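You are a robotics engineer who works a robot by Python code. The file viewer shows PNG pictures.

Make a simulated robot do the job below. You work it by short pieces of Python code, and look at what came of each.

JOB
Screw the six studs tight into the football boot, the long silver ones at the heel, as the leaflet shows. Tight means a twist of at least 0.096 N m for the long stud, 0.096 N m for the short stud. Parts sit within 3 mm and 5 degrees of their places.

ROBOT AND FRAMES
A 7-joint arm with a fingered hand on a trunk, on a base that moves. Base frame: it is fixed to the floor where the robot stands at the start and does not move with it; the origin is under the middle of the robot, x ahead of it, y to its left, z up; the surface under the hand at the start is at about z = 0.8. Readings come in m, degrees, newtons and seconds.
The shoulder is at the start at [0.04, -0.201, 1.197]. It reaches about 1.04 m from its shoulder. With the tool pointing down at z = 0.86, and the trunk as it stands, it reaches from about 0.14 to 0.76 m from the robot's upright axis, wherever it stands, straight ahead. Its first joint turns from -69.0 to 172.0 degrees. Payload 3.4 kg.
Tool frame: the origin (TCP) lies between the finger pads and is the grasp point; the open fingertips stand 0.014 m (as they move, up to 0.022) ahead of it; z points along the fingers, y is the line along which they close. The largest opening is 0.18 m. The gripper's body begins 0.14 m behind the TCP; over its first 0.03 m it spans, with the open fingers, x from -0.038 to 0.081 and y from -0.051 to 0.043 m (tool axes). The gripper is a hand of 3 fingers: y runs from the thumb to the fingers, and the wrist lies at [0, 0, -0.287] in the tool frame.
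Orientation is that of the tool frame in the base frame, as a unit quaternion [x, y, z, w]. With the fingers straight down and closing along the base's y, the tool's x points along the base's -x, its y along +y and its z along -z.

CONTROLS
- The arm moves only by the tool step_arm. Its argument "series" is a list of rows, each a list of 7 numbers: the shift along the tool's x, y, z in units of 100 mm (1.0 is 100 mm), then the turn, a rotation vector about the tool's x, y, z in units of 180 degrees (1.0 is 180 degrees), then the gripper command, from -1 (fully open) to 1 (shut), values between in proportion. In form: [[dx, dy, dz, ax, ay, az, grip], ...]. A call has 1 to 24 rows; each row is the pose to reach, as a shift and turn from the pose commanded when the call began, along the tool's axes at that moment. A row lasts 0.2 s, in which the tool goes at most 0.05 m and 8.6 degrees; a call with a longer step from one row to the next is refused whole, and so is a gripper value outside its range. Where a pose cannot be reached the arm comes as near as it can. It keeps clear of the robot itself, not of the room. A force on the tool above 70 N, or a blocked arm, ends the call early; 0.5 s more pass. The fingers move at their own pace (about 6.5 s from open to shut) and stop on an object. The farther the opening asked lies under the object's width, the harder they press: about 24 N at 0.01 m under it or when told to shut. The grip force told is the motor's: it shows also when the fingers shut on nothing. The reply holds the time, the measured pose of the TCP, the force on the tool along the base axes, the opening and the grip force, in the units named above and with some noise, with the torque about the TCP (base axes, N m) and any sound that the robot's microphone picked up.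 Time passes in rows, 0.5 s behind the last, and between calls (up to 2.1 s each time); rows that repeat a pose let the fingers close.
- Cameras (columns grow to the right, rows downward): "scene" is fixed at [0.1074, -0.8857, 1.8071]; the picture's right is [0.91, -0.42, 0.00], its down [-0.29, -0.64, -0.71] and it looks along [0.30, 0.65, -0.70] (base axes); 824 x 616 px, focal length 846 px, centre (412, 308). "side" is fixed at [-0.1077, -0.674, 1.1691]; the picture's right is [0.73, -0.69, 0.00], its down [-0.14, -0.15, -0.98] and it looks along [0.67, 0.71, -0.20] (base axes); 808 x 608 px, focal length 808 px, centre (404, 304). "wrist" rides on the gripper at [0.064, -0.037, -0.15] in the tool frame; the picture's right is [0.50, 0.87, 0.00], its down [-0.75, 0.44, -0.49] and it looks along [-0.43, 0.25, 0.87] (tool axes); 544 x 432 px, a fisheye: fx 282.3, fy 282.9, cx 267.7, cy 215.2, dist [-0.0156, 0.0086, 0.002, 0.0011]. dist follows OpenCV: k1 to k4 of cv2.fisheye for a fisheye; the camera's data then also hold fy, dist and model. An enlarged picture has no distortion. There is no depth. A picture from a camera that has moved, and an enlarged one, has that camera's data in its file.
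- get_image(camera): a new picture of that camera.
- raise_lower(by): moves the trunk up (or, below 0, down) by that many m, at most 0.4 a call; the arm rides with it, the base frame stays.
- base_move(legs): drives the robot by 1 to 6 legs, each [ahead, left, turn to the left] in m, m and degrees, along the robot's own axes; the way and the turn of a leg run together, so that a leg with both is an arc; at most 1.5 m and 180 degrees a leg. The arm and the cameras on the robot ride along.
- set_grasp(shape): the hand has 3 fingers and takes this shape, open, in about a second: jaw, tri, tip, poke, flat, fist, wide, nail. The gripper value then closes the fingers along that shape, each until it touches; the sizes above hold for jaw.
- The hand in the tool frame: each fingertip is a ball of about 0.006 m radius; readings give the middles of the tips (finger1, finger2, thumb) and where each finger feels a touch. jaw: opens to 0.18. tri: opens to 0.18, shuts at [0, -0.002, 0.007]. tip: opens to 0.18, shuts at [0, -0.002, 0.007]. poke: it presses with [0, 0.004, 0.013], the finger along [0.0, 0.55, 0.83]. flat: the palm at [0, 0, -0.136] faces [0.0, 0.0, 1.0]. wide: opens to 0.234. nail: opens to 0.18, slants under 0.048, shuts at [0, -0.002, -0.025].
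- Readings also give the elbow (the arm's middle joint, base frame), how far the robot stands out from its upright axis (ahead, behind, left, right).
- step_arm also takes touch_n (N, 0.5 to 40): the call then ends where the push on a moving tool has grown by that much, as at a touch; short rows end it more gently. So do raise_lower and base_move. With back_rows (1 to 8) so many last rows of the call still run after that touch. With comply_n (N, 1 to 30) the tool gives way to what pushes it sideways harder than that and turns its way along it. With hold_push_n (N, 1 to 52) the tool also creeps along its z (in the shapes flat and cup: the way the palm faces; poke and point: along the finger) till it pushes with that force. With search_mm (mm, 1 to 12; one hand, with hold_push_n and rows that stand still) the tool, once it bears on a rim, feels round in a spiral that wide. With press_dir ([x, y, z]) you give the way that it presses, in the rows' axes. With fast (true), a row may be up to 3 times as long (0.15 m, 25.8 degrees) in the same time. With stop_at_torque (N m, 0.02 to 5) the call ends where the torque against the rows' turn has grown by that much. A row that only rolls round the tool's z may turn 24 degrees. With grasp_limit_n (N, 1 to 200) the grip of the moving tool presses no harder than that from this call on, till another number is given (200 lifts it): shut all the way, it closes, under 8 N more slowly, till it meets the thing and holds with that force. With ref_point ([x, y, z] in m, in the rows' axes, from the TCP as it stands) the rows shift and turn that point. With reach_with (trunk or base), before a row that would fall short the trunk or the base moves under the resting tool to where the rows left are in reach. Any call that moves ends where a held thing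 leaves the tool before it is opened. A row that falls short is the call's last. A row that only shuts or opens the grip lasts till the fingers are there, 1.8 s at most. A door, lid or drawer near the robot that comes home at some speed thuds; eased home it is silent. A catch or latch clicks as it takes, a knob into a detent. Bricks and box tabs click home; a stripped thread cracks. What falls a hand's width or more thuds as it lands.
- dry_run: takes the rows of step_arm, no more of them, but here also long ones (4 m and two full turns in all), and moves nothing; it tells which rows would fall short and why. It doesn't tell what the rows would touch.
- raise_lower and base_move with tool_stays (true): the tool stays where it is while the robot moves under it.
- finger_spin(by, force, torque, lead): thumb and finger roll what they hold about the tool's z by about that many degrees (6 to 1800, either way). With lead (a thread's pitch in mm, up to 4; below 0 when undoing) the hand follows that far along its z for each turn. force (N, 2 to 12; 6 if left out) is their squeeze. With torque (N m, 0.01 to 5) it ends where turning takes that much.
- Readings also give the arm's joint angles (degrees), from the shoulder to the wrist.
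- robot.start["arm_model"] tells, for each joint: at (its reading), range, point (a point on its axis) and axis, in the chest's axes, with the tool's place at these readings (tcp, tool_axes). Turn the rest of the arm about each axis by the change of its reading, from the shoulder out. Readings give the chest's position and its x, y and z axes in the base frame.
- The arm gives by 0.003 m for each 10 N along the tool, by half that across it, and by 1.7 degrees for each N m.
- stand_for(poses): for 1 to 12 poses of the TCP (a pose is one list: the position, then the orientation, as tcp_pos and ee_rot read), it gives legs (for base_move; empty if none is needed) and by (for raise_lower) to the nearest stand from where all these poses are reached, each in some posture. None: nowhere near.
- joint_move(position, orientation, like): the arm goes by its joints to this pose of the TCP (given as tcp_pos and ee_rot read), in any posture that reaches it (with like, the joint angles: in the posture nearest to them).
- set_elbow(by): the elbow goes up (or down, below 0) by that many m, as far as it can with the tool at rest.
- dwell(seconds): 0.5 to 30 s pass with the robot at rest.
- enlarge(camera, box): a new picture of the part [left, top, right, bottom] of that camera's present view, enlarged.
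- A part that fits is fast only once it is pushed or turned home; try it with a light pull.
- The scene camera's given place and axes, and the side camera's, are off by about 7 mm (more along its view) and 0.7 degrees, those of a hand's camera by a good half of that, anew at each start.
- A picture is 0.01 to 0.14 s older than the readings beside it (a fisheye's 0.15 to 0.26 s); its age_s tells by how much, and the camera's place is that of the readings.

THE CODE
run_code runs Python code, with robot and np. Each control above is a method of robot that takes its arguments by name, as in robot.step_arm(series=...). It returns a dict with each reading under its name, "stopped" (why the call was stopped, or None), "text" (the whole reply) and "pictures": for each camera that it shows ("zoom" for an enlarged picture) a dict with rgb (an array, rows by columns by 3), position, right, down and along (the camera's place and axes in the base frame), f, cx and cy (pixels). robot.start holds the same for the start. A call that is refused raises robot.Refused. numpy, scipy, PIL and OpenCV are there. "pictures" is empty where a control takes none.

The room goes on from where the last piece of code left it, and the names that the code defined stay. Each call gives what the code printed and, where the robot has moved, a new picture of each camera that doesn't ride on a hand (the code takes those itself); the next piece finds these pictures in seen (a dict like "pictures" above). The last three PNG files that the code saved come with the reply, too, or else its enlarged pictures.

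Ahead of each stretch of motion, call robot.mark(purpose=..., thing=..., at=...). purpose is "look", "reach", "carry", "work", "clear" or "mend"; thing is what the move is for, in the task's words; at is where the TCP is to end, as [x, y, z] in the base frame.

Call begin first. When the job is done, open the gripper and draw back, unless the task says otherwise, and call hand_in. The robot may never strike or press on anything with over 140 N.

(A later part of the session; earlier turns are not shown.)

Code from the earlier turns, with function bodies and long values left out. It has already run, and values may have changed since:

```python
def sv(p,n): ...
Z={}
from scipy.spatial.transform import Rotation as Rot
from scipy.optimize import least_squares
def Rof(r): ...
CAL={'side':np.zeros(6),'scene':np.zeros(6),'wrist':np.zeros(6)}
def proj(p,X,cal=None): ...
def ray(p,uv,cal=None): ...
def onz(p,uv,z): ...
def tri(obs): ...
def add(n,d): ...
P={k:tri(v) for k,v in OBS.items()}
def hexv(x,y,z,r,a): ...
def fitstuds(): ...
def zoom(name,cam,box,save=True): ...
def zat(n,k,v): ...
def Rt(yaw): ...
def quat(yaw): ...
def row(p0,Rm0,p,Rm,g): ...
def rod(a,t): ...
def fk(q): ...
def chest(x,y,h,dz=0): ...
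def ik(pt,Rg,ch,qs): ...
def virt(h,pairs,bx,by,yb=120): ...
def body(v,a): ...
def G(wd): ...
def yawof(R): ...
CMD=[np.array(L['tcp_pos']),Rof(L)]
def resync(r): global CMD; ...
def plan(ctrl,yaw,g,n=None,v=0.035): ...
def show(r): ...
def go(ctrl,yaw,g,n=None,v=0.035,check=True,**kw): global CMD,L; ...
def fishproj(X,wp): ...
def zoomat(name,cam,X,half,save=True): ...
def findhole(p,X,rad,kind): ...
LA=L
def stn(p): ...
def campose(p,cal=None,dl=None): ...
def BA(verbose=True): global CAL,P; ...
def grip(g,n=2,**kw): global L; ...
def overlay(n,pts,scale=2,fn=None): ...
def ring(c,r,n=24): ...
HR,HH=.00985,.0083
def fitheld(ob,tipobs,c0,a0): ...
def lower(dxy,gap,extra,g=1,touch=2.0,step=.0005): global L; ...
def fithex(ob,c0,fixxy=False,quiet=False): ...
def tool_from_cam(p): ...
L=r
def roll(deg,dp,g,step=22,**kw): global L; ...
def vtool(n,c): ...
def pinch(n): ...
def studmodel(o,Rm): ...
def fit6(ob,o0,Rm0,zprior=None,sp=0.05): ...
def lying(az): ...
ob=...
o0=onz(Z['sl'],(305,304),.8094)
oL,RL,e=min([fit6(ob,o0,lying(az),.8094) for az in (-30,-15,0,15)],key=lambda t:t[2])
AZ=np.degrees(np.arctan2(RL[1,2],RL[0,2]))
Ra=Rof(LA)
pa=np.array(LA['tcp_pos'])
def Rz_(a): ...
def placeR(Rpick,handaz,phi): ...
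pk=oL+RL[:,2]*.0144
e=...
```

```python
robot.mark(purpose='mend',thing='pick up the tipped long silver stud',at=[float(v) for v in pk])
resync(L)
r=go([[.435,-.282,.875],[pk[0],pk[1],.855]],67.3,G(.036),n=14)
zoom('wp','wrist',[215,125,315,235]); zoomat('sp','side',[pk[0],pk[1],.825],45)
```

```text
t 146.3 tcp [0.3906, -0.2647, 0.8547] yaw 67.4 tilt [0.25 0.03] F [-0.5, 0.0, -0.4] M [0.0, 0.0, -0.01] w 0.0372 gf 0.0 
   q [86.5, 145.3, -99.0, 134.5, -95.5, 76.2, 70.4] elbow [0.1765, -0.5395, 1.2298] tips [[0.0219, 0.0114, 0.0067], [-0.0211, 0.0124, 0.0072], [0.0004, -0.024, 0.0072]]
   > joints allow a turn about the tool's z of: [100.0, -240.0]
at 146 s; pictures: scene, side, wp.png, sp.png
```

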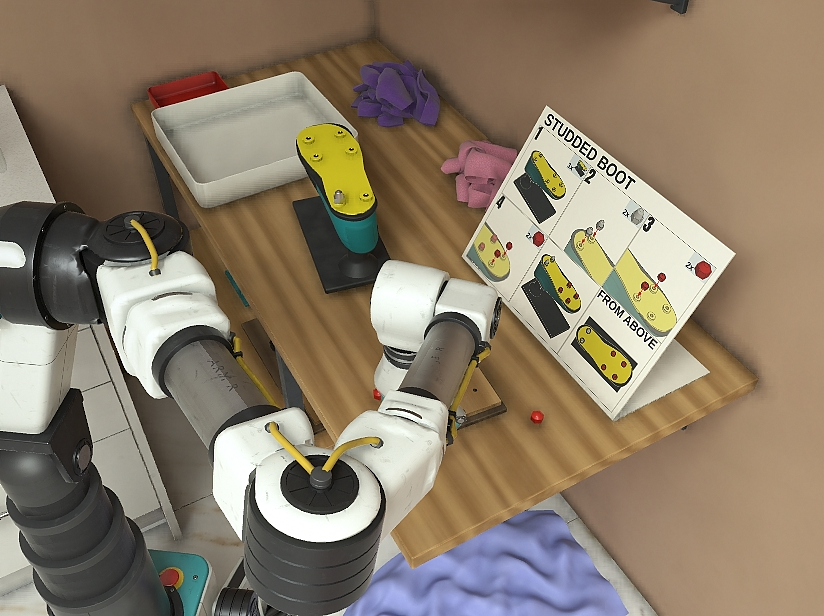

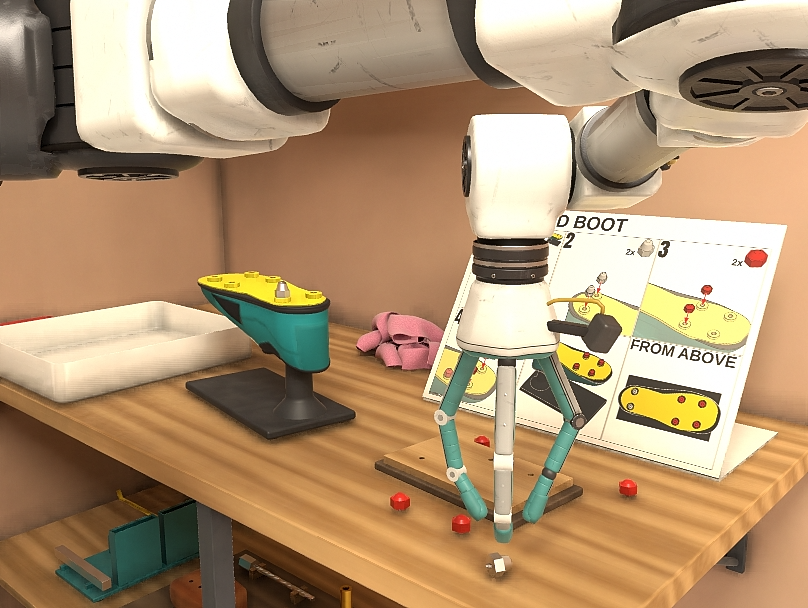

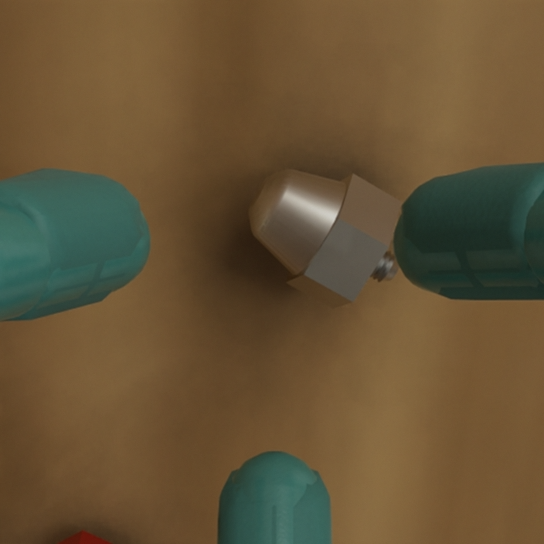

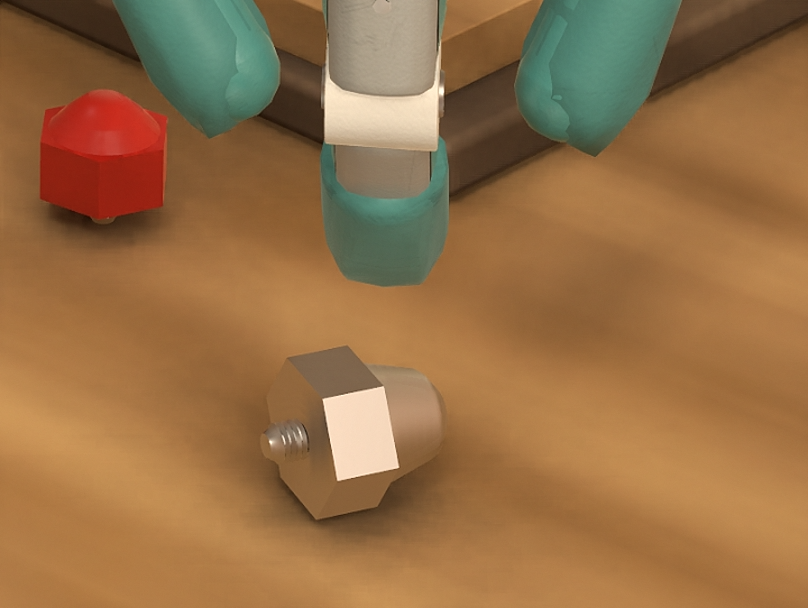

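```python
obw=[('wp','t',[(353,174),(336,220),(303,273),(287,282)]),('wp','b',[(387,249),(353,301),(335,308)])]
o2,R2,e=fit6(obw,oL,RL,.8094); print(o2,R2[:,2],np.degrees(np.arctan2(R2[1,2],R2[0,2])),e)
o3,R3,e=fit6(obw+ob,oL,RL); print(o3,R3[:,2],e)
pc=pinch('wp'); print('pinch',pc,'tcp',L['tcp_pos'],(tool_from_cam(Z['wp'])[0]-L['tcp_pos'])*1e3)
print('offset',(o2+R2[:,2]*.0144-pc)*1e3, (pk-L['tcp_pos'])*1e3)
tp=np.array(L['tcp_pos'])+np.array(L['fingertips'])@Rof(L).T; print(proj(Z['sp'],tp), Z['sp']['f'])
```

```text
[ 0.377  -0.2593  0.8094] [ 0.9258 -0.3763 -0.0374] -22.118310111210384 0.962280126212767
[ 0.3774 -0.2597  0.8106] [ 0.9227 -0.3855 -0.0078] 1.310550029634937
pinch [ 0.3911 -0.2633  0.8426] tcp [0.3906, -0.2647, 0.8547] [0.2225 0.2127 1.9288]
offset [ -0.6985  -1.3682 -33.7687] [  1.6245   0.7802 -38.2   ]
[[409.7098 237.539 ]
 [243.1417  89.5719]
 [578.3443 113.5302]] 5439.1
at 146 s; pictures: none, as the robot has not moved
```

```python
T3=np.array([tri([('wp',(443,243)),('sp',(386,224))]),tri([('wp',(275,496)),('sp',(233,78))]),tri([('wp',(101,235)),('sp',(564,98))])])
print(T3,T3.mean(0),(T3-tp)*1e3); print('in stud frame',(T3-o3)@R3*1e3)
print('offset',(o3+R3[:,2]*.0144-T3.mean(0))*1e3)
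print(proj(Z['sp'],T3),proj(Z['wp'],T3))
```

```text
[[ 0.3724 -0.2764  0.8478]
 [ 0.3882 -0.238   0.8479]
 [ 0.4136 -0.2718  0.8483]] [ 0.3914 -0.2621  0.848 ] [[ 0.7008  4.1438 -0.1009]
 [ 0.8777  2.4323  0.3966]
 [ 0.9171  2.4498  0.7298]]
in stud frame [[-15.5608  38.0062   1.574 ]
 [ 25.8849  36.1223   1.3346]
 [  4.5278  37.8489  37.7913]]
offset [ -0.7226  -3.1356 -37.5242]
[[386.7349 224.3933]
 [233.3342  78.2491]
 [567.5061  99.4368]] [[443.2412 243.7742]
 [275.0954 496.3738]
 [102.4489 238.6512]]
at 146 s; pictures: none, as the robot has not moved
```

```python
resync(L); p_=CMD[0]+[-.0007,-.0023,0]
r=go([p_+[0,0,-.012],p_+[0,0,-.0378]],67.4,G(.036),n=10,touch_n=3.5)
zoom('wp','wrist',[220,150,310,240]); zoomat('sp','side',[pk[0],pk[1],.815],40)
```

```text
t 148.8 tcp [0.3892, -0.2667, 0.8187] yaw 67.4 tilt [-0.16 -0.38] F [-0.7, -0.2, 0.5] M [0.04, -0.01, 0.02] w 0.0372 gf 0.0 
   q [79.3, 141.3, -104.3, 132.9, -98.3, 65.5, 72.9] elbow [0.2079, -0.5283, 1.264] tips [[0.0219, 0.0114, 0.0067], [-0.0211, 0.0124, 0.0072], [0.0004, -0.024, 0.0072]]
   > joints allow a turn about the tool's z of: [100.0, -240.0]
at 149 s; pictures: scene, side, wp.png, sp.png
```

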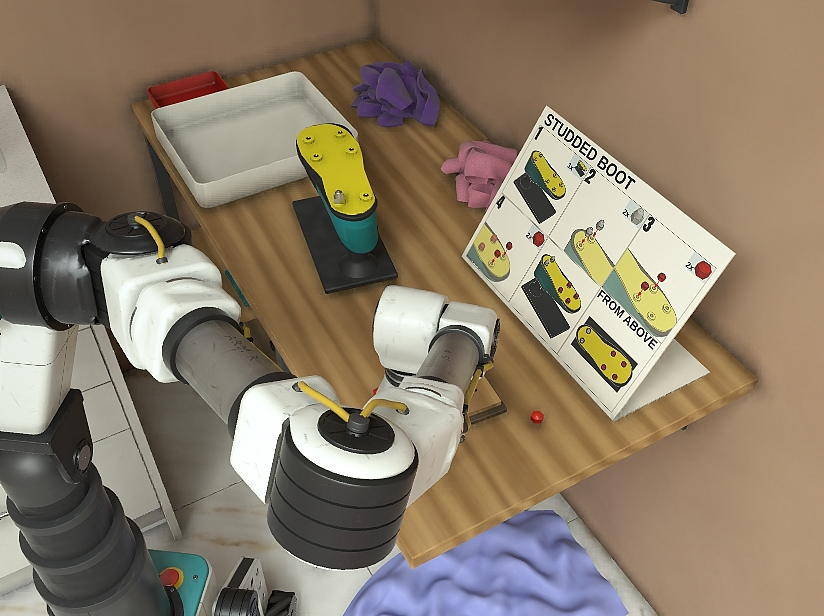

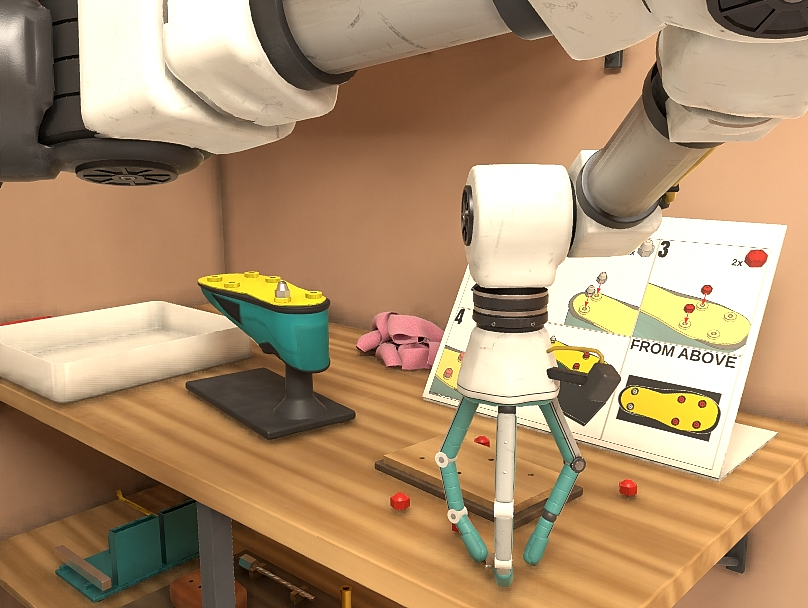

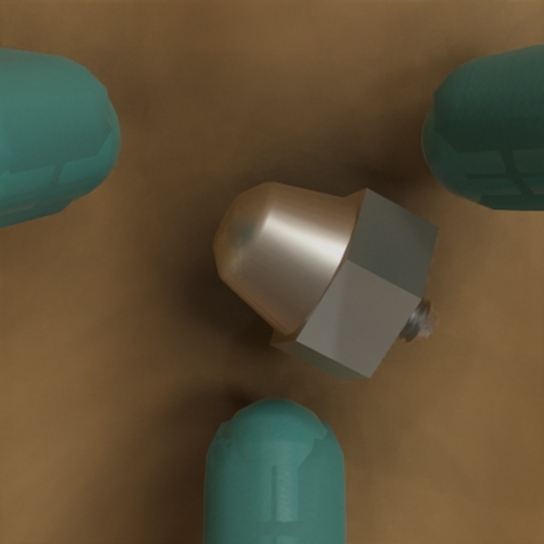

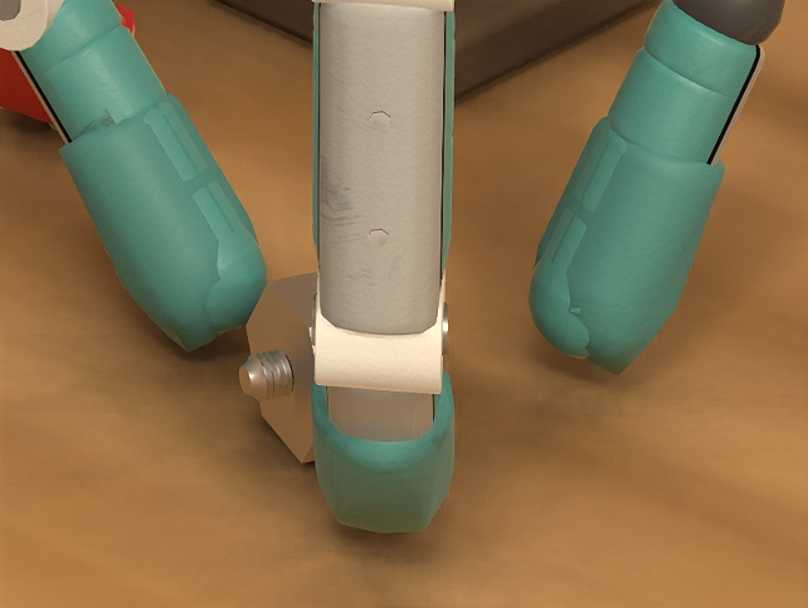

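```python
obw=[('wp','t',[(367,188),(345,260),(296,339),(270,346)]),('wp','b',[(438,226),(420,299),(370,377)])]
o3,R3,e=fit6(obw+ob,oL,RL); print(o3,R3,e); az3=np.degrees(np.arctan2(R3[1,2],R3[0,2])); print(az3)
T3=np.array([tri([('wp',(482,139)),('sp',(384,462))]),tri([('wp',(276,454)),('sp',(214,285))]),tri([('wp',(61,133)),('sp',(584,308))])])
print(T3,T3.mean(0),pinch('wp')); print('in stud frame',(T3-o3)@lying(az3)*1e3,(T3.mean(0)-o3)@lying(az3)*1e3,(pinch('wp')+[0,0,.007]-o3)@lying(az3)*1e3)
print(proj(Z['sp'],T3),proj(Z['wp'],T3))
```

```text
[ 0.3788 -0.259   0.8096] [[ 0.3817  0.003   0.9243]
 [ 0.9219 -0.0721 -0.3805]
 [ 0.0655  0.9974 -0.0303]] 7.971310598852637
-22.377630400248282
[[ 0.3726 -0.2788  0.809 ]
 [ 0.3884 -0.2401  0.8086]
 [ 0.4138 -0.2742  0.8096]] [ 0.3916 -0.2644  0.8091] [ 0.3916 -0.2667  0.8045]
in stud frame [[-20.6476  -0.5372   1.8238]
 [ 21.0801  -0.9179   1.6967]
 [ -0.7559   0.0821  38.1893]] [-0.1078 -0.4576 13.9033] [-2.2878  1.9733 14.8011]
[[391.497  466.1718]
 [218.657  288.655 ]
 [592.2137 311.5685]] [[484.5679 147.8225]
 [277.3175 459.8716]
 [ 64.6021 142.5798]]
at 149 s; pictures: none, as the robot has not moved
```

```python
def joint(ob,tipobs,o0,Rm0,wn,zprior=None):
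    st=Z[wn]['st']; sh=np.array(L['fingertips'])@Rof(L).T; sh=sh-sh.mean(0); c0=np.array(L['tcp_pos'])+Rof(L)[:,2]*.007
    def f(x):
        cal=dict(CAL); cal[st]=np.r_[x[6:9],0,0,0]
        m=studmodel(x[:3],Rot.from_rotvec(x[3:6]).as_matrix()@Rm0); r=list(x[6:9]/.002)+list(x[12:]/.0003)
        if zprior: r.append((x[2]-zprior)/2e-4)
        for n,tb,pts in ob:
            uv=proj(Z[n],m[tb],cal)
            for p in pts:
                d=uv-np.array(p); r+=list(d[np.argmin((d**2).sum(1))])
        T=x[9:12]+sh+x[12:].reshape(3,3)
        for n,i,uv in tipobs: r+=list((proj(Z[n],T[i],cal)-uv)/3)
        return np.array(r)
    s=least_squares(f,[*o0,0,0,0,0,0,0,*c0]+[0]*9,x_scale=[1e-3]*3+[.1]*3+[1e-3]*15); x=s.x
    print('rms',np.sqrt((s.fun**2).mean()),'station',Z[wn]['Rn']@x[6:9]*1e3,'tips-reading',(x[9:12]-c0)*1e3)
    return x[:3],Rot.from_rotvec(x[3:6]).as_matrix()@Rm0,x[9:12]+sh+x[12:].reshape(3,3),Z[wn]['Rn']@x[6:9]
o3,R3,T3,ds=joint(obw+ob,[('wp',0,(482,139)),('wp',1,(276,454)),('wp',2,(61,133)),('sp',0,(384,462)),('sp',1,(214,285)),('sp',2,(584,308))],oL,RL,'wp',.8094)
az3=np.degrees(np.arctan2(R3[1,2],R3[0,2])); print(o3,R3,az3)
print('in stud frame',(T3-o3)@lying(az3)*1e3,(T3.mean(0)-o3)@lying(az3)*1e3,(pinch('wp')+ds+[0,0,.007]-o3)@lying(az3)*1e3)
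```

```text
rms 1.0809057256584258 station [-0.773   2.2426  0.0572] tips-reading [ 2.2022  3.4964 -2.3884]
[ 0.3788 -0.2585  0.8095] [[ 0.3819 -0.0147  0.9241]
 [ 0.9227 -0.0508 -0.3822]
 [ 0.0525  0.9986 -0.0058]] -22.468985564805962
in stud frame [[-20.6233   0.177    1.5929]
 [ 21.6759  -0.6163   1.1558]
 [  0.1881  -0.253   37.6204]] [ 0.4136 -0.2308 13.4563] [-0.9363  2.0502 13.4348]
at 149 s; pictures: none, as the robot has not moved
```

```python
d=Rof(L).T@(lying(az3)[:,2]*.001)/0.1
r=robot.step_arm(series=[[float(d[0]),float(d[1]),0,0,0,0,G(w_)] for w_ in (.033,.029,.025,.020,.020,.020)],grasp_limit_n=7.5); L=r; show(r)
zoom('wp','wrist',[220,150,310,240]); zoomat('sp','side',[pk[0],pk[1],.815],40)
```

```text
t 151.0 tcp [0.3905, -0.2665, 0.8174] yaw 67.4 tilt [-0.16 -0.38] F [-0.6, 0.9, 0.2] M [0.03, 0.01, 0.0] w 0.0231 gf 7.2 
   q [79.3, 141.2, -104.2, 132.7, -98.2, 65.5, 72.8] elbow [0.2054, -0.5288, 1.2641] tips [[0.0126, 0.0052, 0.0056], [-0.0141, 0.0056, 0.0059], [-0.0007, -0.0123, 0.0048]]
   > mean force: [-0.09, 0.06, 0.03]
   > touch: [[0.0095, 0.005, 0.006], [-0.0102, 0.0052, 0.0059], [-0.0006, -0.0088, 0.0048]]
   > joints allow a turn about the tool's z of: [100.0, -240.0]
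at 151 s; pictures: scene, side, wp.png, sp.png
```

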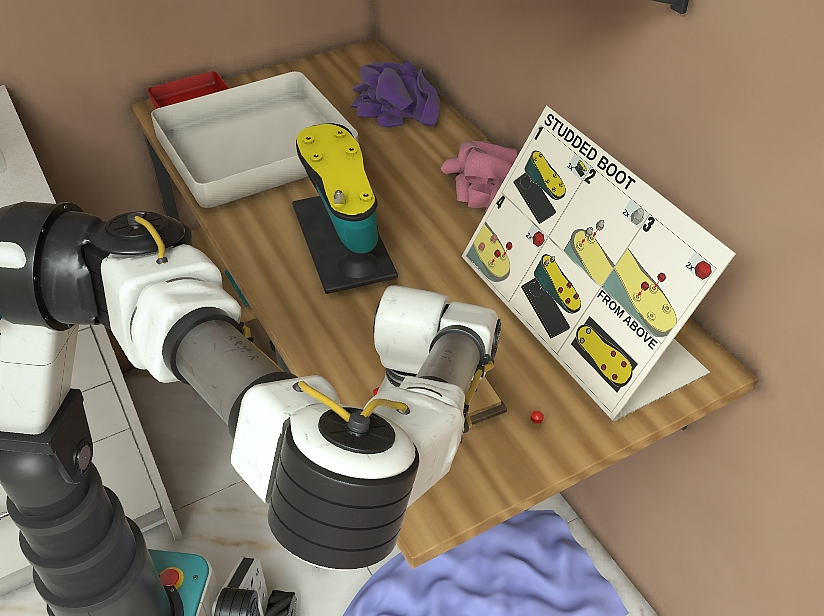

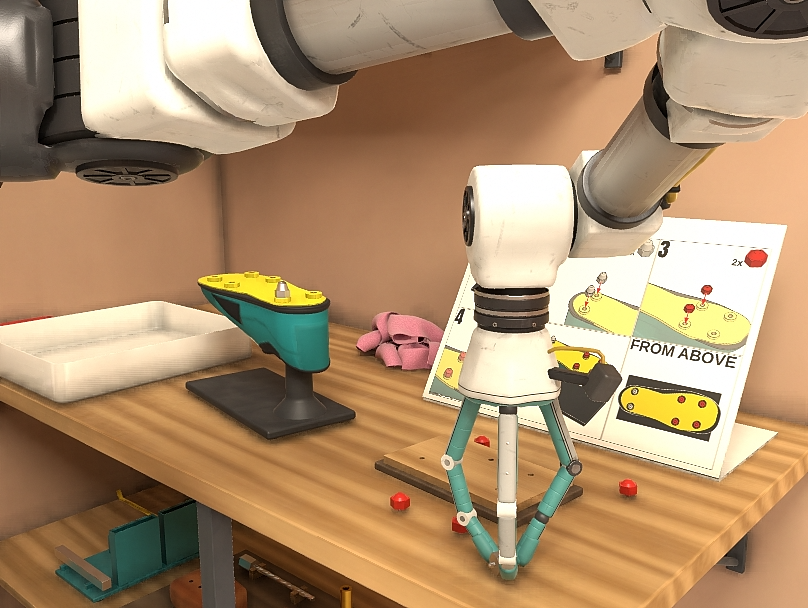

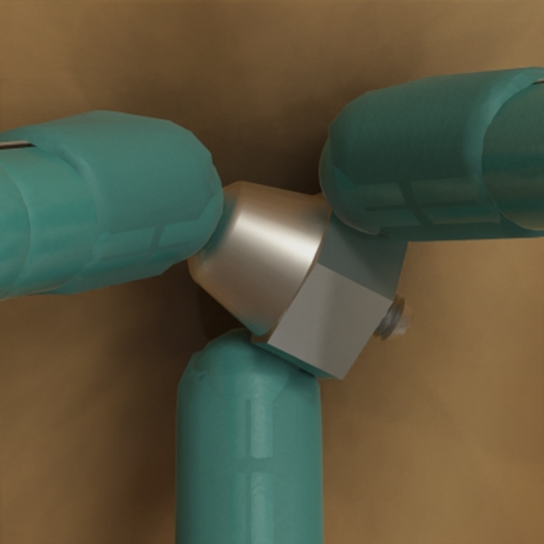

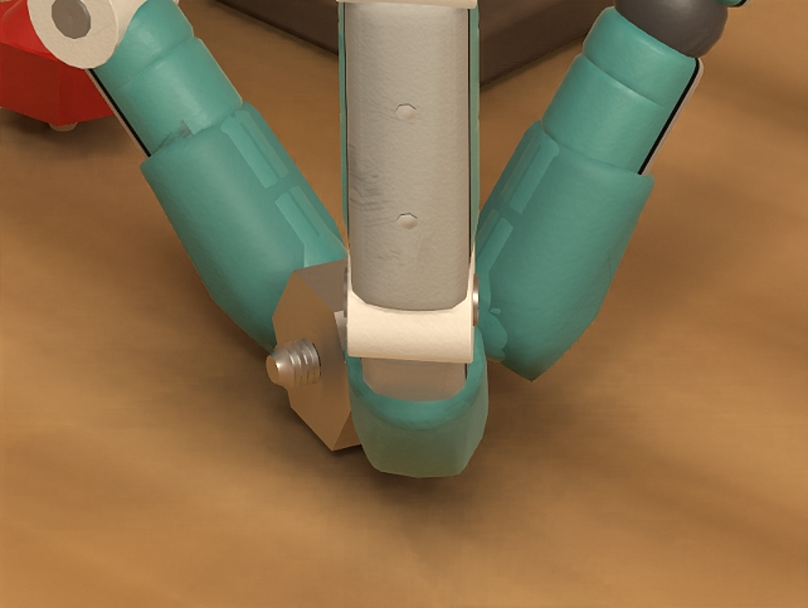

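```python
robot.mark(purpose='mend',thing='stand the tipped silver stud in a hole of the board',at=[float(v) for v in P['B3']+[0,0,.018]])
resync(L)
r=go([CMD[0]+[0,0,.035]],67.4,1,n=7)
zoom('wp','wrist',[220,150,310,240]); zoomat('sp','side',[pk[0],pk[1],.84],40)
```

```text
t 152.8 tcp [0.3914, -0.2668, 0.8515] yaw 67.3 tilt [0.1  0.06] F [0.3, -0.4, -0.7] M [0.06, 0.02, 0.03] w 0.0224 gf 7.6 
   q [78.3, 144.6, -98.2, 134.1, -93.2, 68.6, 70.1] elbow [0.1868, -0.5316, 1.2742] tips [[0.0126, 0.0052, 0.0056], [-0.0136, 0.0064, 0.0074], [-0.0007, -0.0123, 0.0048]]
   > touch: [[0.0091, 0.005, 0.006], [-0.0099, 0.0062, 0.0067], [-0.0001, -0.0081, 0.0056]]
   > joints allow a turn about the tool's z of: [100.0, -240.0]
at 153 s; pictures: scene, side, wp.png, sp.png
```

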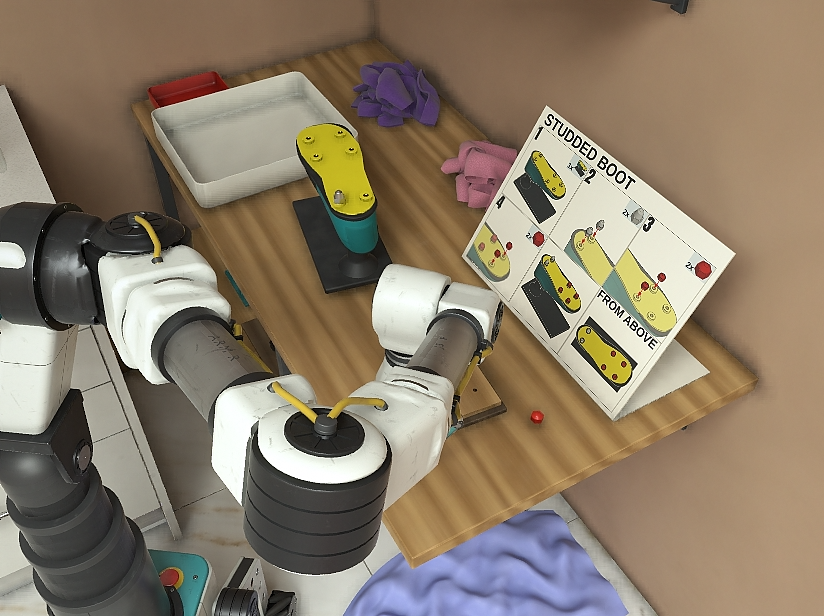

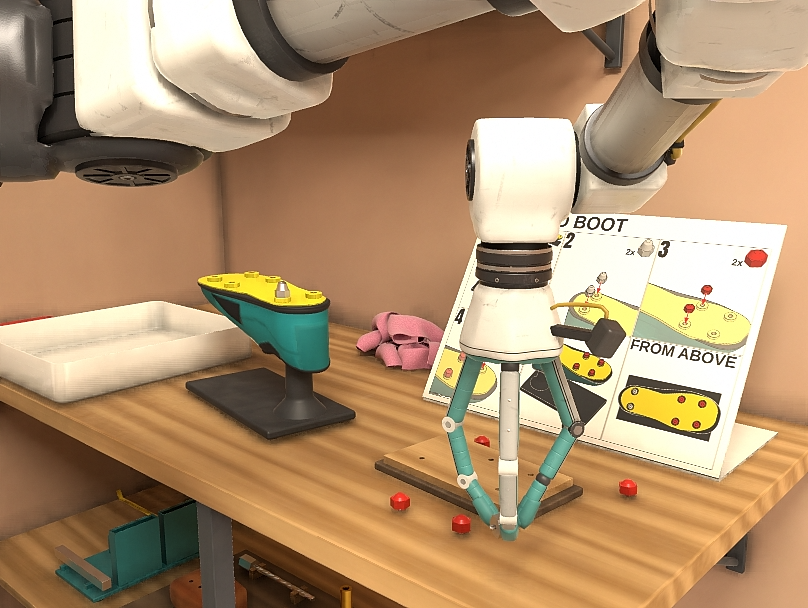

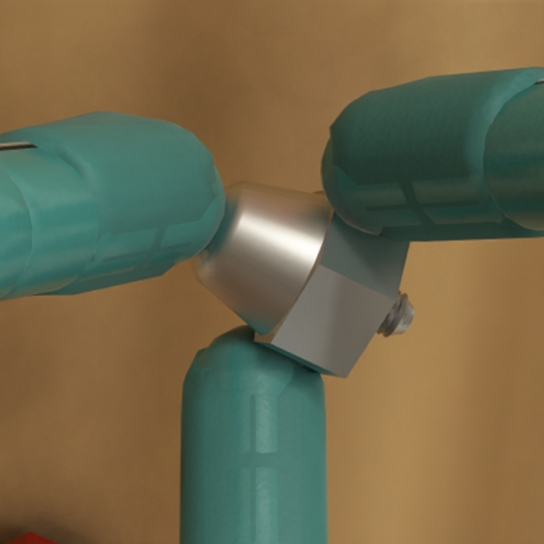

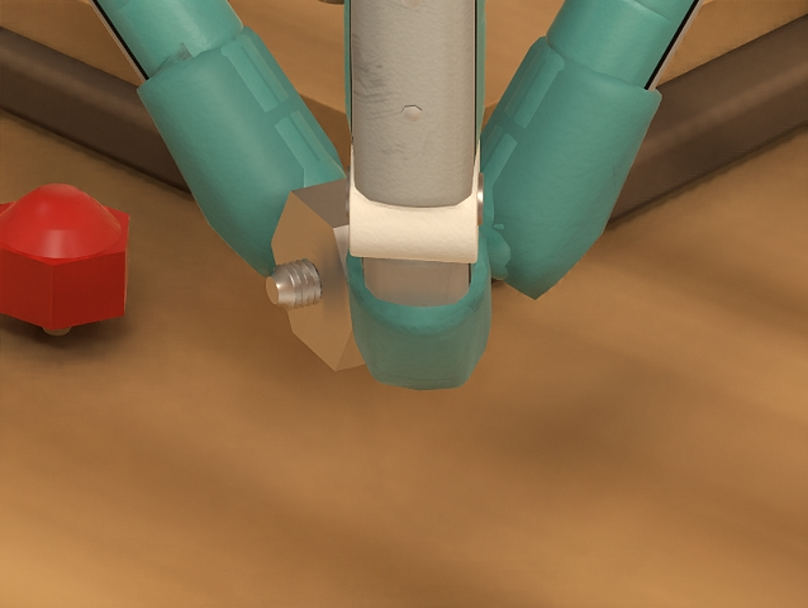

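```python
def fitpair(ob,o0,Rm0,wn,extra=()):
    st=stn(Z[wn])
    def f(x):
        cal=dict(CAL); cal[st]=np.r_[x[6:9],0,0,0]
        m=studmodel(x[:3],Rot.from_rotvec(x[3:6]).as_matrix()@Rm0); r=list(x[6:9]/.0015)
        for n,tb,pts in ob:
            uv=proj(Z[n],m[tb],cal)
            for p in pts:
                d=uv-np.array(p); r+=list(d[np.argmin((d**2).sum(1))])
        for n,X,uv in extra: r+=list(proj(Z[n],X,cal)-uv)
        return np.array(r)
    s=least_squares(f,[*o0,0,0,0,0,0,0],x_scale=[1e-3]*3+[.1]*3+[1e-3]*3); x=s.x
    print('rms',np.sqrt((s.fun**2).mean()),'station',Z[wn]['Rn']@x[6:9]*1e3)
    return x[:3],Rot.from_rotvec(x[3:6]).as_matrix()@Rm0
o4,R4=fitpair([('wp','t',[(319,263),(272,342),(255,340)]),('wp','b',[(395,299),(347,377)]),('sp','b',[(289,191),(336,245),(337,371),(288,307),(272,250)]),('sp','tip',[(273,291)])],o3+[.003,-.001,.035],R3,'wp')
oT=Rof(L).T@(o4-L['tcp_pos']); RT=Rof(L).T@R4; print(oT*1e3,RT)
def posepath(fn,g,n=24,acc=.15):
    us=np.linspace(0,1,300); ps=[fn(u) for u in us]
    ds=[max(np.linalg.norm(b[0]-a[0])/.04,np.degrees(Rot.from_matrix(a[1].T@b[1]).magnitude())/8.6) for a,b in zip(ps,ps[1:])]
    s=np.r_[0,np.cumsum(ds)]+us*1e-9; t=(np.arange(n)+.5)/n; v=np.minimum(1,np.minimum(t,1-t)/acc); e=np.cumsum(v)/v.sum()
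    print('peak share of the row limit',s[-1]/v.sum())
    return [row(*CMD,*fn(np.interp(x*s[-1],s,us)),g) for x in e]
def sm(u,a,b): t=np.clip((u-a)/(b-a),0,1); return 3*t*t-2*t**3
def runrows(rows,**kw):
    global L
    t=robot.dry_run(series=rows)['text']
    if not t.startswith('every'): raise RuntimeError(t)
    r=robot.step_arm(series=rows,**kw); L=r; resync(r); show(r); return r
resync(L); HAZ=280; PHI=68
Rend=placeR(Rt(67.3),HAZ,PHI); tipT=oT+RT@[0,0,-.005]
pend=P['B3']+[0,0,.022]-Rend@tipT; pst=CMD[0].copy(); print(pend,Rend@RT[:,2])
def fn(u):
    e=sm(u,0,.7); p=pst+(pend-pst)*e; p[2]=pst[2]+(pend[2]-pst[2])*u+.035*np.sin(np.pi*u)**.8 if u<1 else pend[2]
    return p,placeR(Rt(67.3),AZ+180+(HAZ-AZ-180)*sm(u,0,.75),PHI*sm(u,.35,1))
rows=posepath(fn,1)
r=runrows(rows)
zoom('wp','wrist',[200,130,330,260]); zoomat('sp','side',P['B3']+[0,0,.02],40); zoomat('cp','scene',P['B3']+[0,0,.02],35)
```

```text
rms 5.4616758678549315 station [5.9625 2.0007 2.3651]
[-9.9975  7.9664 11.045 ] [[-0.9957  0.0881 -0.0293]
 [ 0.0347  0.0605 -0.9976]
 [-0.0862 -0.9943 -0.0633]]
[ 0.4953 -0.1813  0.8568] [-0.0836  0.3051  0.9486]
peak share of the row limit 0.9470412068195205
t 158.1 tcp [0.4967, -0.1816, 0.8568] yaw -170.2 tilt [-9.27 52.37] F [-0.7, 0.9, 0.3] M [0.0, -0.02, 0.01] w 0.0217 gf 7.5 
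   q [114.5, 142.5, -129.5, 88.5, -36.0, 77.1, -113.1] elbow [0.2046, -0.5135, 1.0743] tips [[0.0129, 0.0064, 0.0058], [-0.0144, 0.0065, 0.0056], [0.0007, -0.0121, 0.0046]]
   > touch: [[0.0092, 0.0055, 0.0072], [-0.0105, 0.0062, 0.0058], [0.0001, -0.007, 0.0047]]
   > joints allow a turn about the tool's z of: [350.0, -60.0]
at 158 s; pictures: scene, side, wp.png, sp.png, cp.png
```

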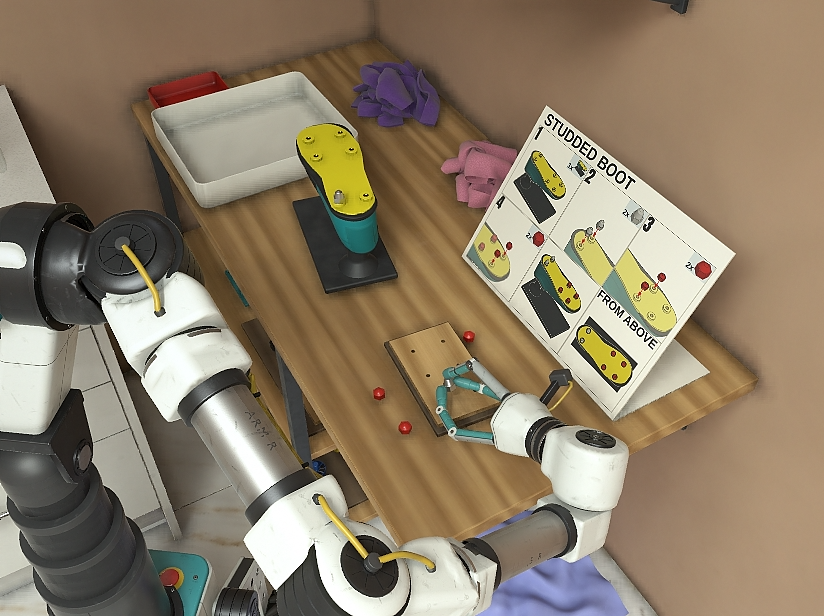

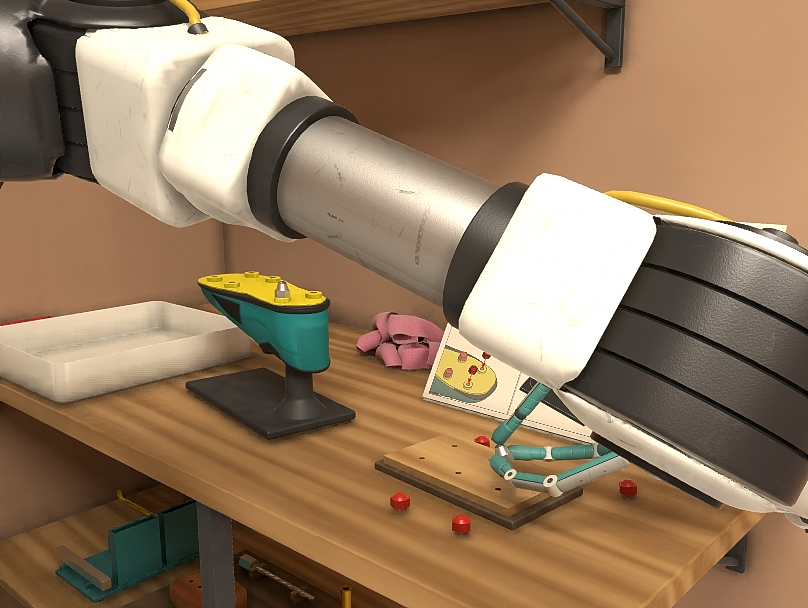

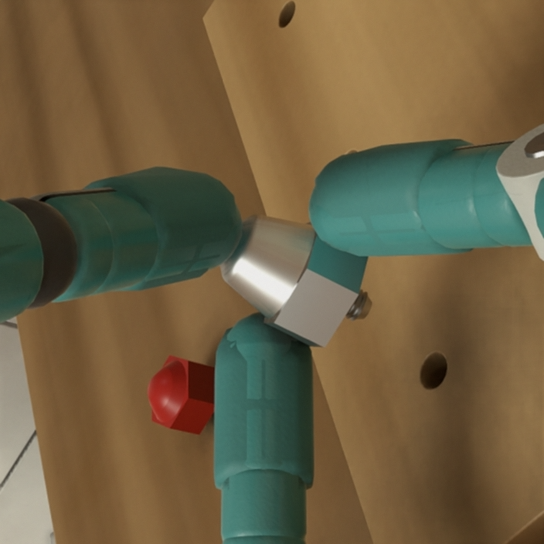

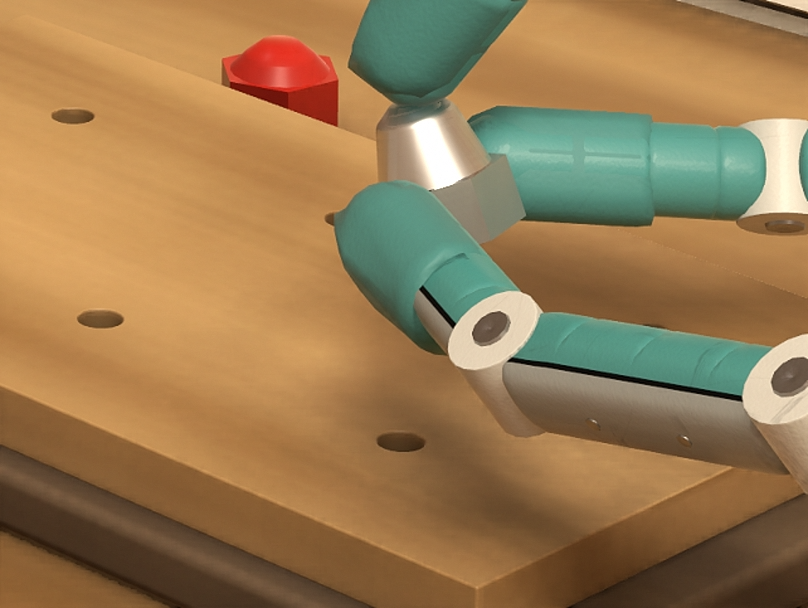

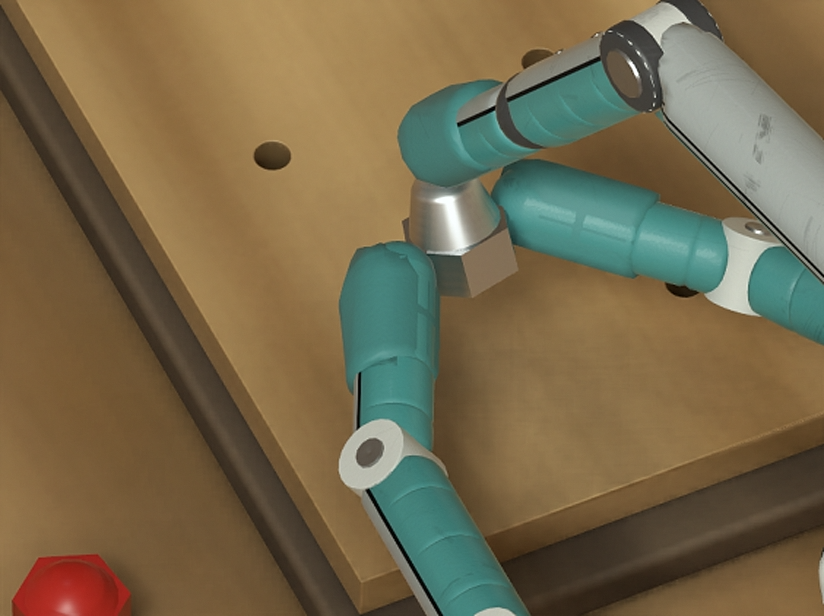

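```python
RT0=np.array([[-1.,0,0],[0,0,-1],[0,-1,0]])
ob5=[('sp','t',[(473,177),(506,153)]),('sp','b',[(493,238),(526,217)]),('cp','t',[(403,219),(460,255),(506,226)]),('cp','b',[(470,297),(518,269)]),('wp','t',[(306,269),(275,323),(263,322)]),('wp','b',[(358,293),(325,346)]),('wp','tip',[(366,308)])]
o5,R5=fitpair(ob5,np.array(L['tcp_pos'])+Rof(L)@[0,.0125,.007],Rof(L)@RT0,'wp',[('wp',P['B3'],(433,371))])
oT=Rof(L).T@(o5-L['tcp_pos']); RT=Rof(L).T@R5; print(oT*1e3,RT)
m=studmodel(o5,R5); print('axis',R5[:,2],np.degrees(np.arccos(R5[2,2])),'tip-hole',(m['tip'][0]-P['B3'])*1e3,'root-hole',(o5-P['B3'])*1e3,'hex bottom z',(m['b'][:,2]-P['B3'][2])*1e3)
print(proj(Z['sp'],P['B3']),proj(Z['cp'],P['B2']))
Rm=Rof(L); p_=np.array(L['tcp_pos'])
for nm,ang in [('f1',30),('f2',150)]:
    e=np.array([np.cos(np.radians(ang)),np.sin(np.radians(ang)),0])
    for r_,z_ in [(.015,.006),(.038,-.024),(.058,-.072)]: print(nm,r_,(p_+Rm@(e*r_+[0,0,z_])-P['B3'])*1e3)
print('f2 joint cap',(tri([('sp',(491,327)),('cp',(370,452))])-P['B3'])*1e3)
```

```text
rms 1.5424979558157579 station [ 0.1539  2.5588 -0.2703]
[-2.2089  9.0271  7.7056] [[-0.9995  0.0044 -0.0302]
 [ 0.0302  0.0064 -0.9995]
 [-0.0042 -1.     -0.0066]]
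axis [-0.09    0.3555  0.9303] 21.51346412079562 tip-hole [ 9.6203 -2.5871 22.3637] root-hole [ 9.1703 -0.8095 27.0153] hex bottom z [26.7869 30.0231 30.2516 27.2438 24.0076 23.7791]
[401.4342 441.9443] [272.0448 156.3564]
f1 0.015 [24.3225  0.8217 29.0177]
f1 0.038 [ 49.5008 -27.3719  29.4373]
f1 0.058 [ 74.9407 -71.9173  37.9532]
f2 0.015 [-1.2662 -3.6738 29.1026]
f2 0.038 [-15.324  -38.7605  29.6522]
f2 0.058 [-24.0024 -89.2998  38.2813]
f2 joint cap [-25.8054 -35.2156  35.2507]
at 158 s; pictures: none, as the robot has not moved
```

```python
resync(L)
a=np.radians(HAZ); axl=np.array([-np.sin(a),np.cos(a),0]); axh=np.array([np.cos(a),np.sin(a),0])
dR=rod(axh,np.radians(4))@rod(axl,np.radians(-4)); print(dR@[1,0,0])
Rn=dR@CMD[1]; aimT=oT+RT@[0,0,-.003]
pn=P['B3']+[0,0,.010]-Rn@aimT; print(pn,Rn@RT[:,2])
r=go([pn+[0,0,.007],pn],Rn,1,n=9,touch_n=3.5)
zoom('wp','wrist',[220,150,330,260]); zoomat('sp','side',P['B3']+[0.01,-.01,.01],40); zoomat('cp','scene',P['B3']+[0,0,.01],30)
```

```text
[ 0.9967 -0.0001  0.0808]
[ 0.4861 -0.1789  0.8428] [-0.1631  0.4076  0.8985]
t 160.3 tcp [0.4853, -0.1801, 0.844] yaw -167.5 tilt [-7.16 51.19] F [-1.2, -0.4, -0.2] M [-0.01, 0.01, 0.0] w 0.0224 gf 7.0 
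   q [107.7, 142.3, -131.3, 93.7, -33.5, 68.9, -120.1] elbow [0.2015, -0.5264, 1.1104] tips [[0.0129, 0.0064, 0.0058], [-0.0144, 0.0065, 0.0056], [0.0007, -0.0121, 0.0046]]
   > touch: [[0.0091, 0.0062, 0.0065], [-0.0102, 0.0052, 0.006], [0.0001, -0.0065, 0.0052]]
   > joints allow a turn about the tool's z of: [360.0, -60.0]
at 160 s; pictures: scene, side, wp.png, sp.png, cp.png
```

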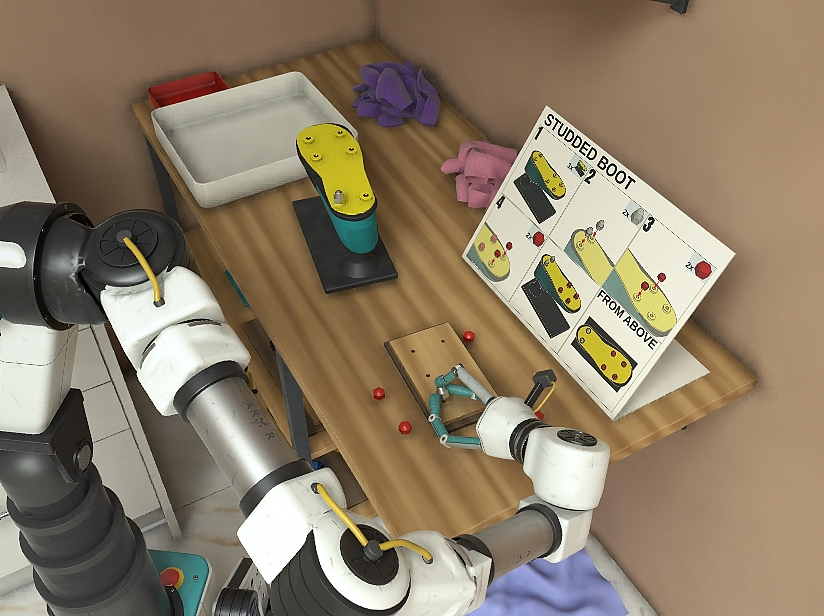

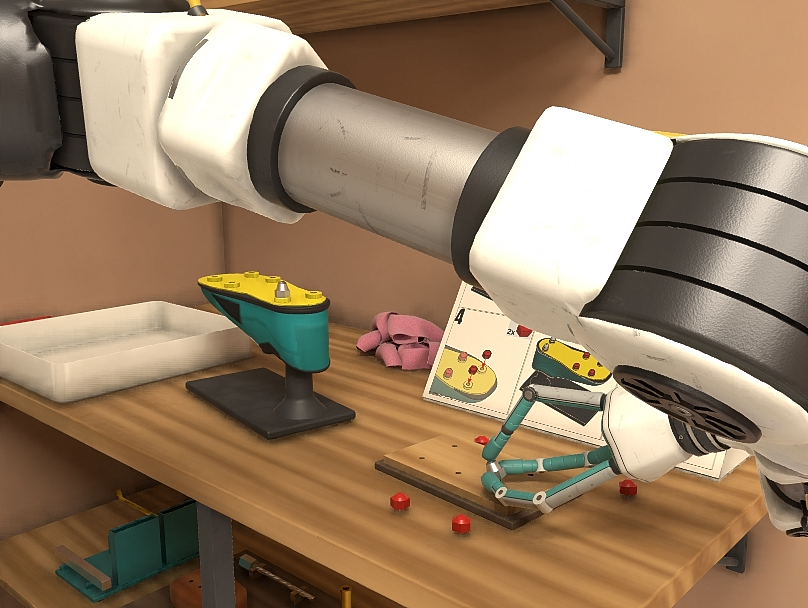

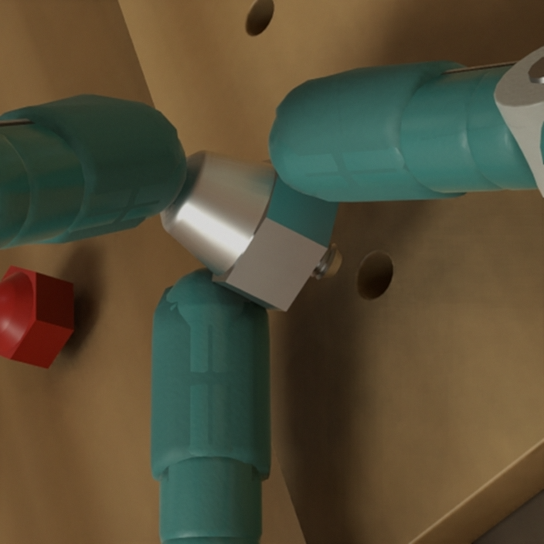

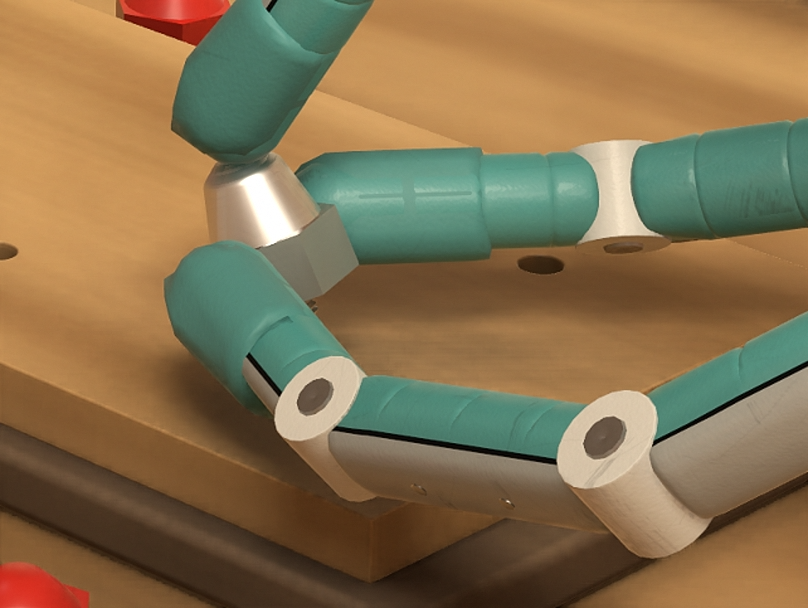

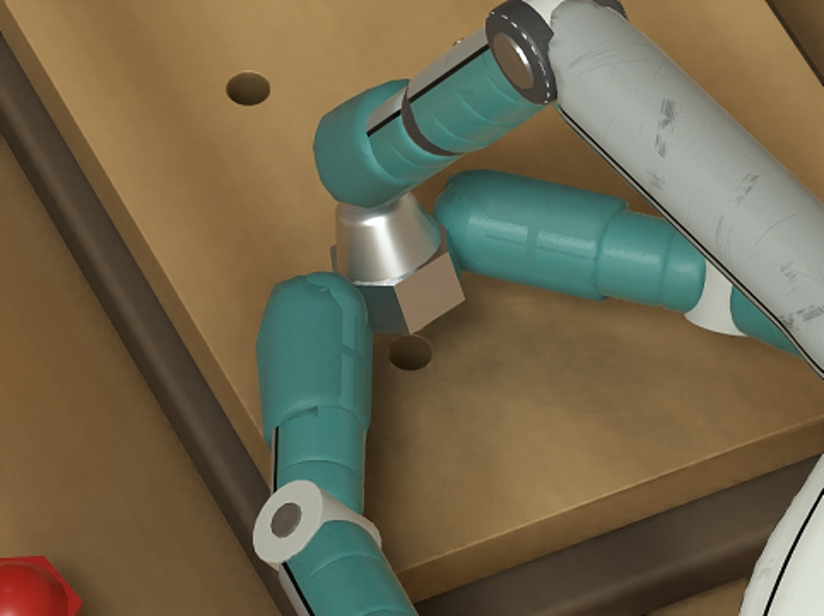

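```python
ob6=[('sp','t',[(299,235),(334,204)]),('sp','b',[(324,294),(359,264)]),('cp','t',[(331,247),(393,288),(447,252)]),('cp','b',[(411,335),(465,299)]),('wp','t',[(266,217),(226,279),(213,277)]),('wp','b',[(328,247),(287,310)]),('wp','tip',[(336,265)])]
o6,R6=fitpair(ob6,np.array(L['tcp_pos'])+Rof(L)@oT,Rof(L)@RT,'wp',[('wp',P['B3'],(375.5,275.5))])
m=studmodel(o6,R6); aim=o6-R6[:,2]*.003
print('axis',R6[:,2],np.degrees(np.arccos(R6[2,2])),'tip-hole',(m['tip'][0]-P['B3'])*1e3,'aim-hole',(aim-P['B3'])*1e3,'hex bottom z',(m['b'][:,2]-P['B3'][2])*1e3)
print(proj(Z['sp'],P['B6']),proj(Z['cp'],P['B3']))
print('f2 cap',(tri([('sp',(316,397)),('cp',(286,520))])-P['B3'])*1e3)
```

```text
rms 1.3000092543468937 station [0.9707 1.139  0.5583]
axis [-0.1555  0.4077  0.8998] 25.869779510554373 tip-hole [ 0.3255 -1.2791  7.5928] aim-hole [ 0.0144 -0.4637  9.3923] hex bottom z [11.176  15.2704 16.1861 13.0074  8.913   7.9973]
[541.6535 264.5688] [410.371  353.3102]
f2 cap [-36.1905 -32.9956  19.4465]
at 160 s; pictures: none, as the robot has not moved
```

```python
r=lower([0,.0004],.005,.004,touch=2.5,step=.0006)
zoom('wp','wrist',[220,150,330,260]); zoomat('sp','side',P['B3']+[0.01,-.01,.01],40); zoomat('cp','scene',P['B3']+[0,0,.01],30)
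```

```text
t 162.3 tcp [0.4846, -0.1793, 0.8355] yaw -167.4 tilt [-7.22 51.18] F [-0.6, 0.9, 0.0] M [-0.02, 0.03, 0.0] w 0.0219 gf 7.1 
   q [108.6, 142.1, -132.4, 92.9, -33.6, 68.7, -120.8] elbow [0.197, -0.5245, 1.105] tips [[0.0129, 0.0063, 0.0064], [-0.0144, 0.0065, 0.0056], [0.0006, -0.0123, 0.0057]]
   > touch: [[0.0092, 0.0059, 0.0074], [-0.01, 0.0064, 0.006], [-0.0002, -0.0067, 0.005]]
   > joints allow a turn about the tool's z of: [360.0, -60.0]
at 162 s; pictures: scene, side, wp.png, sp.png, cp.png
```

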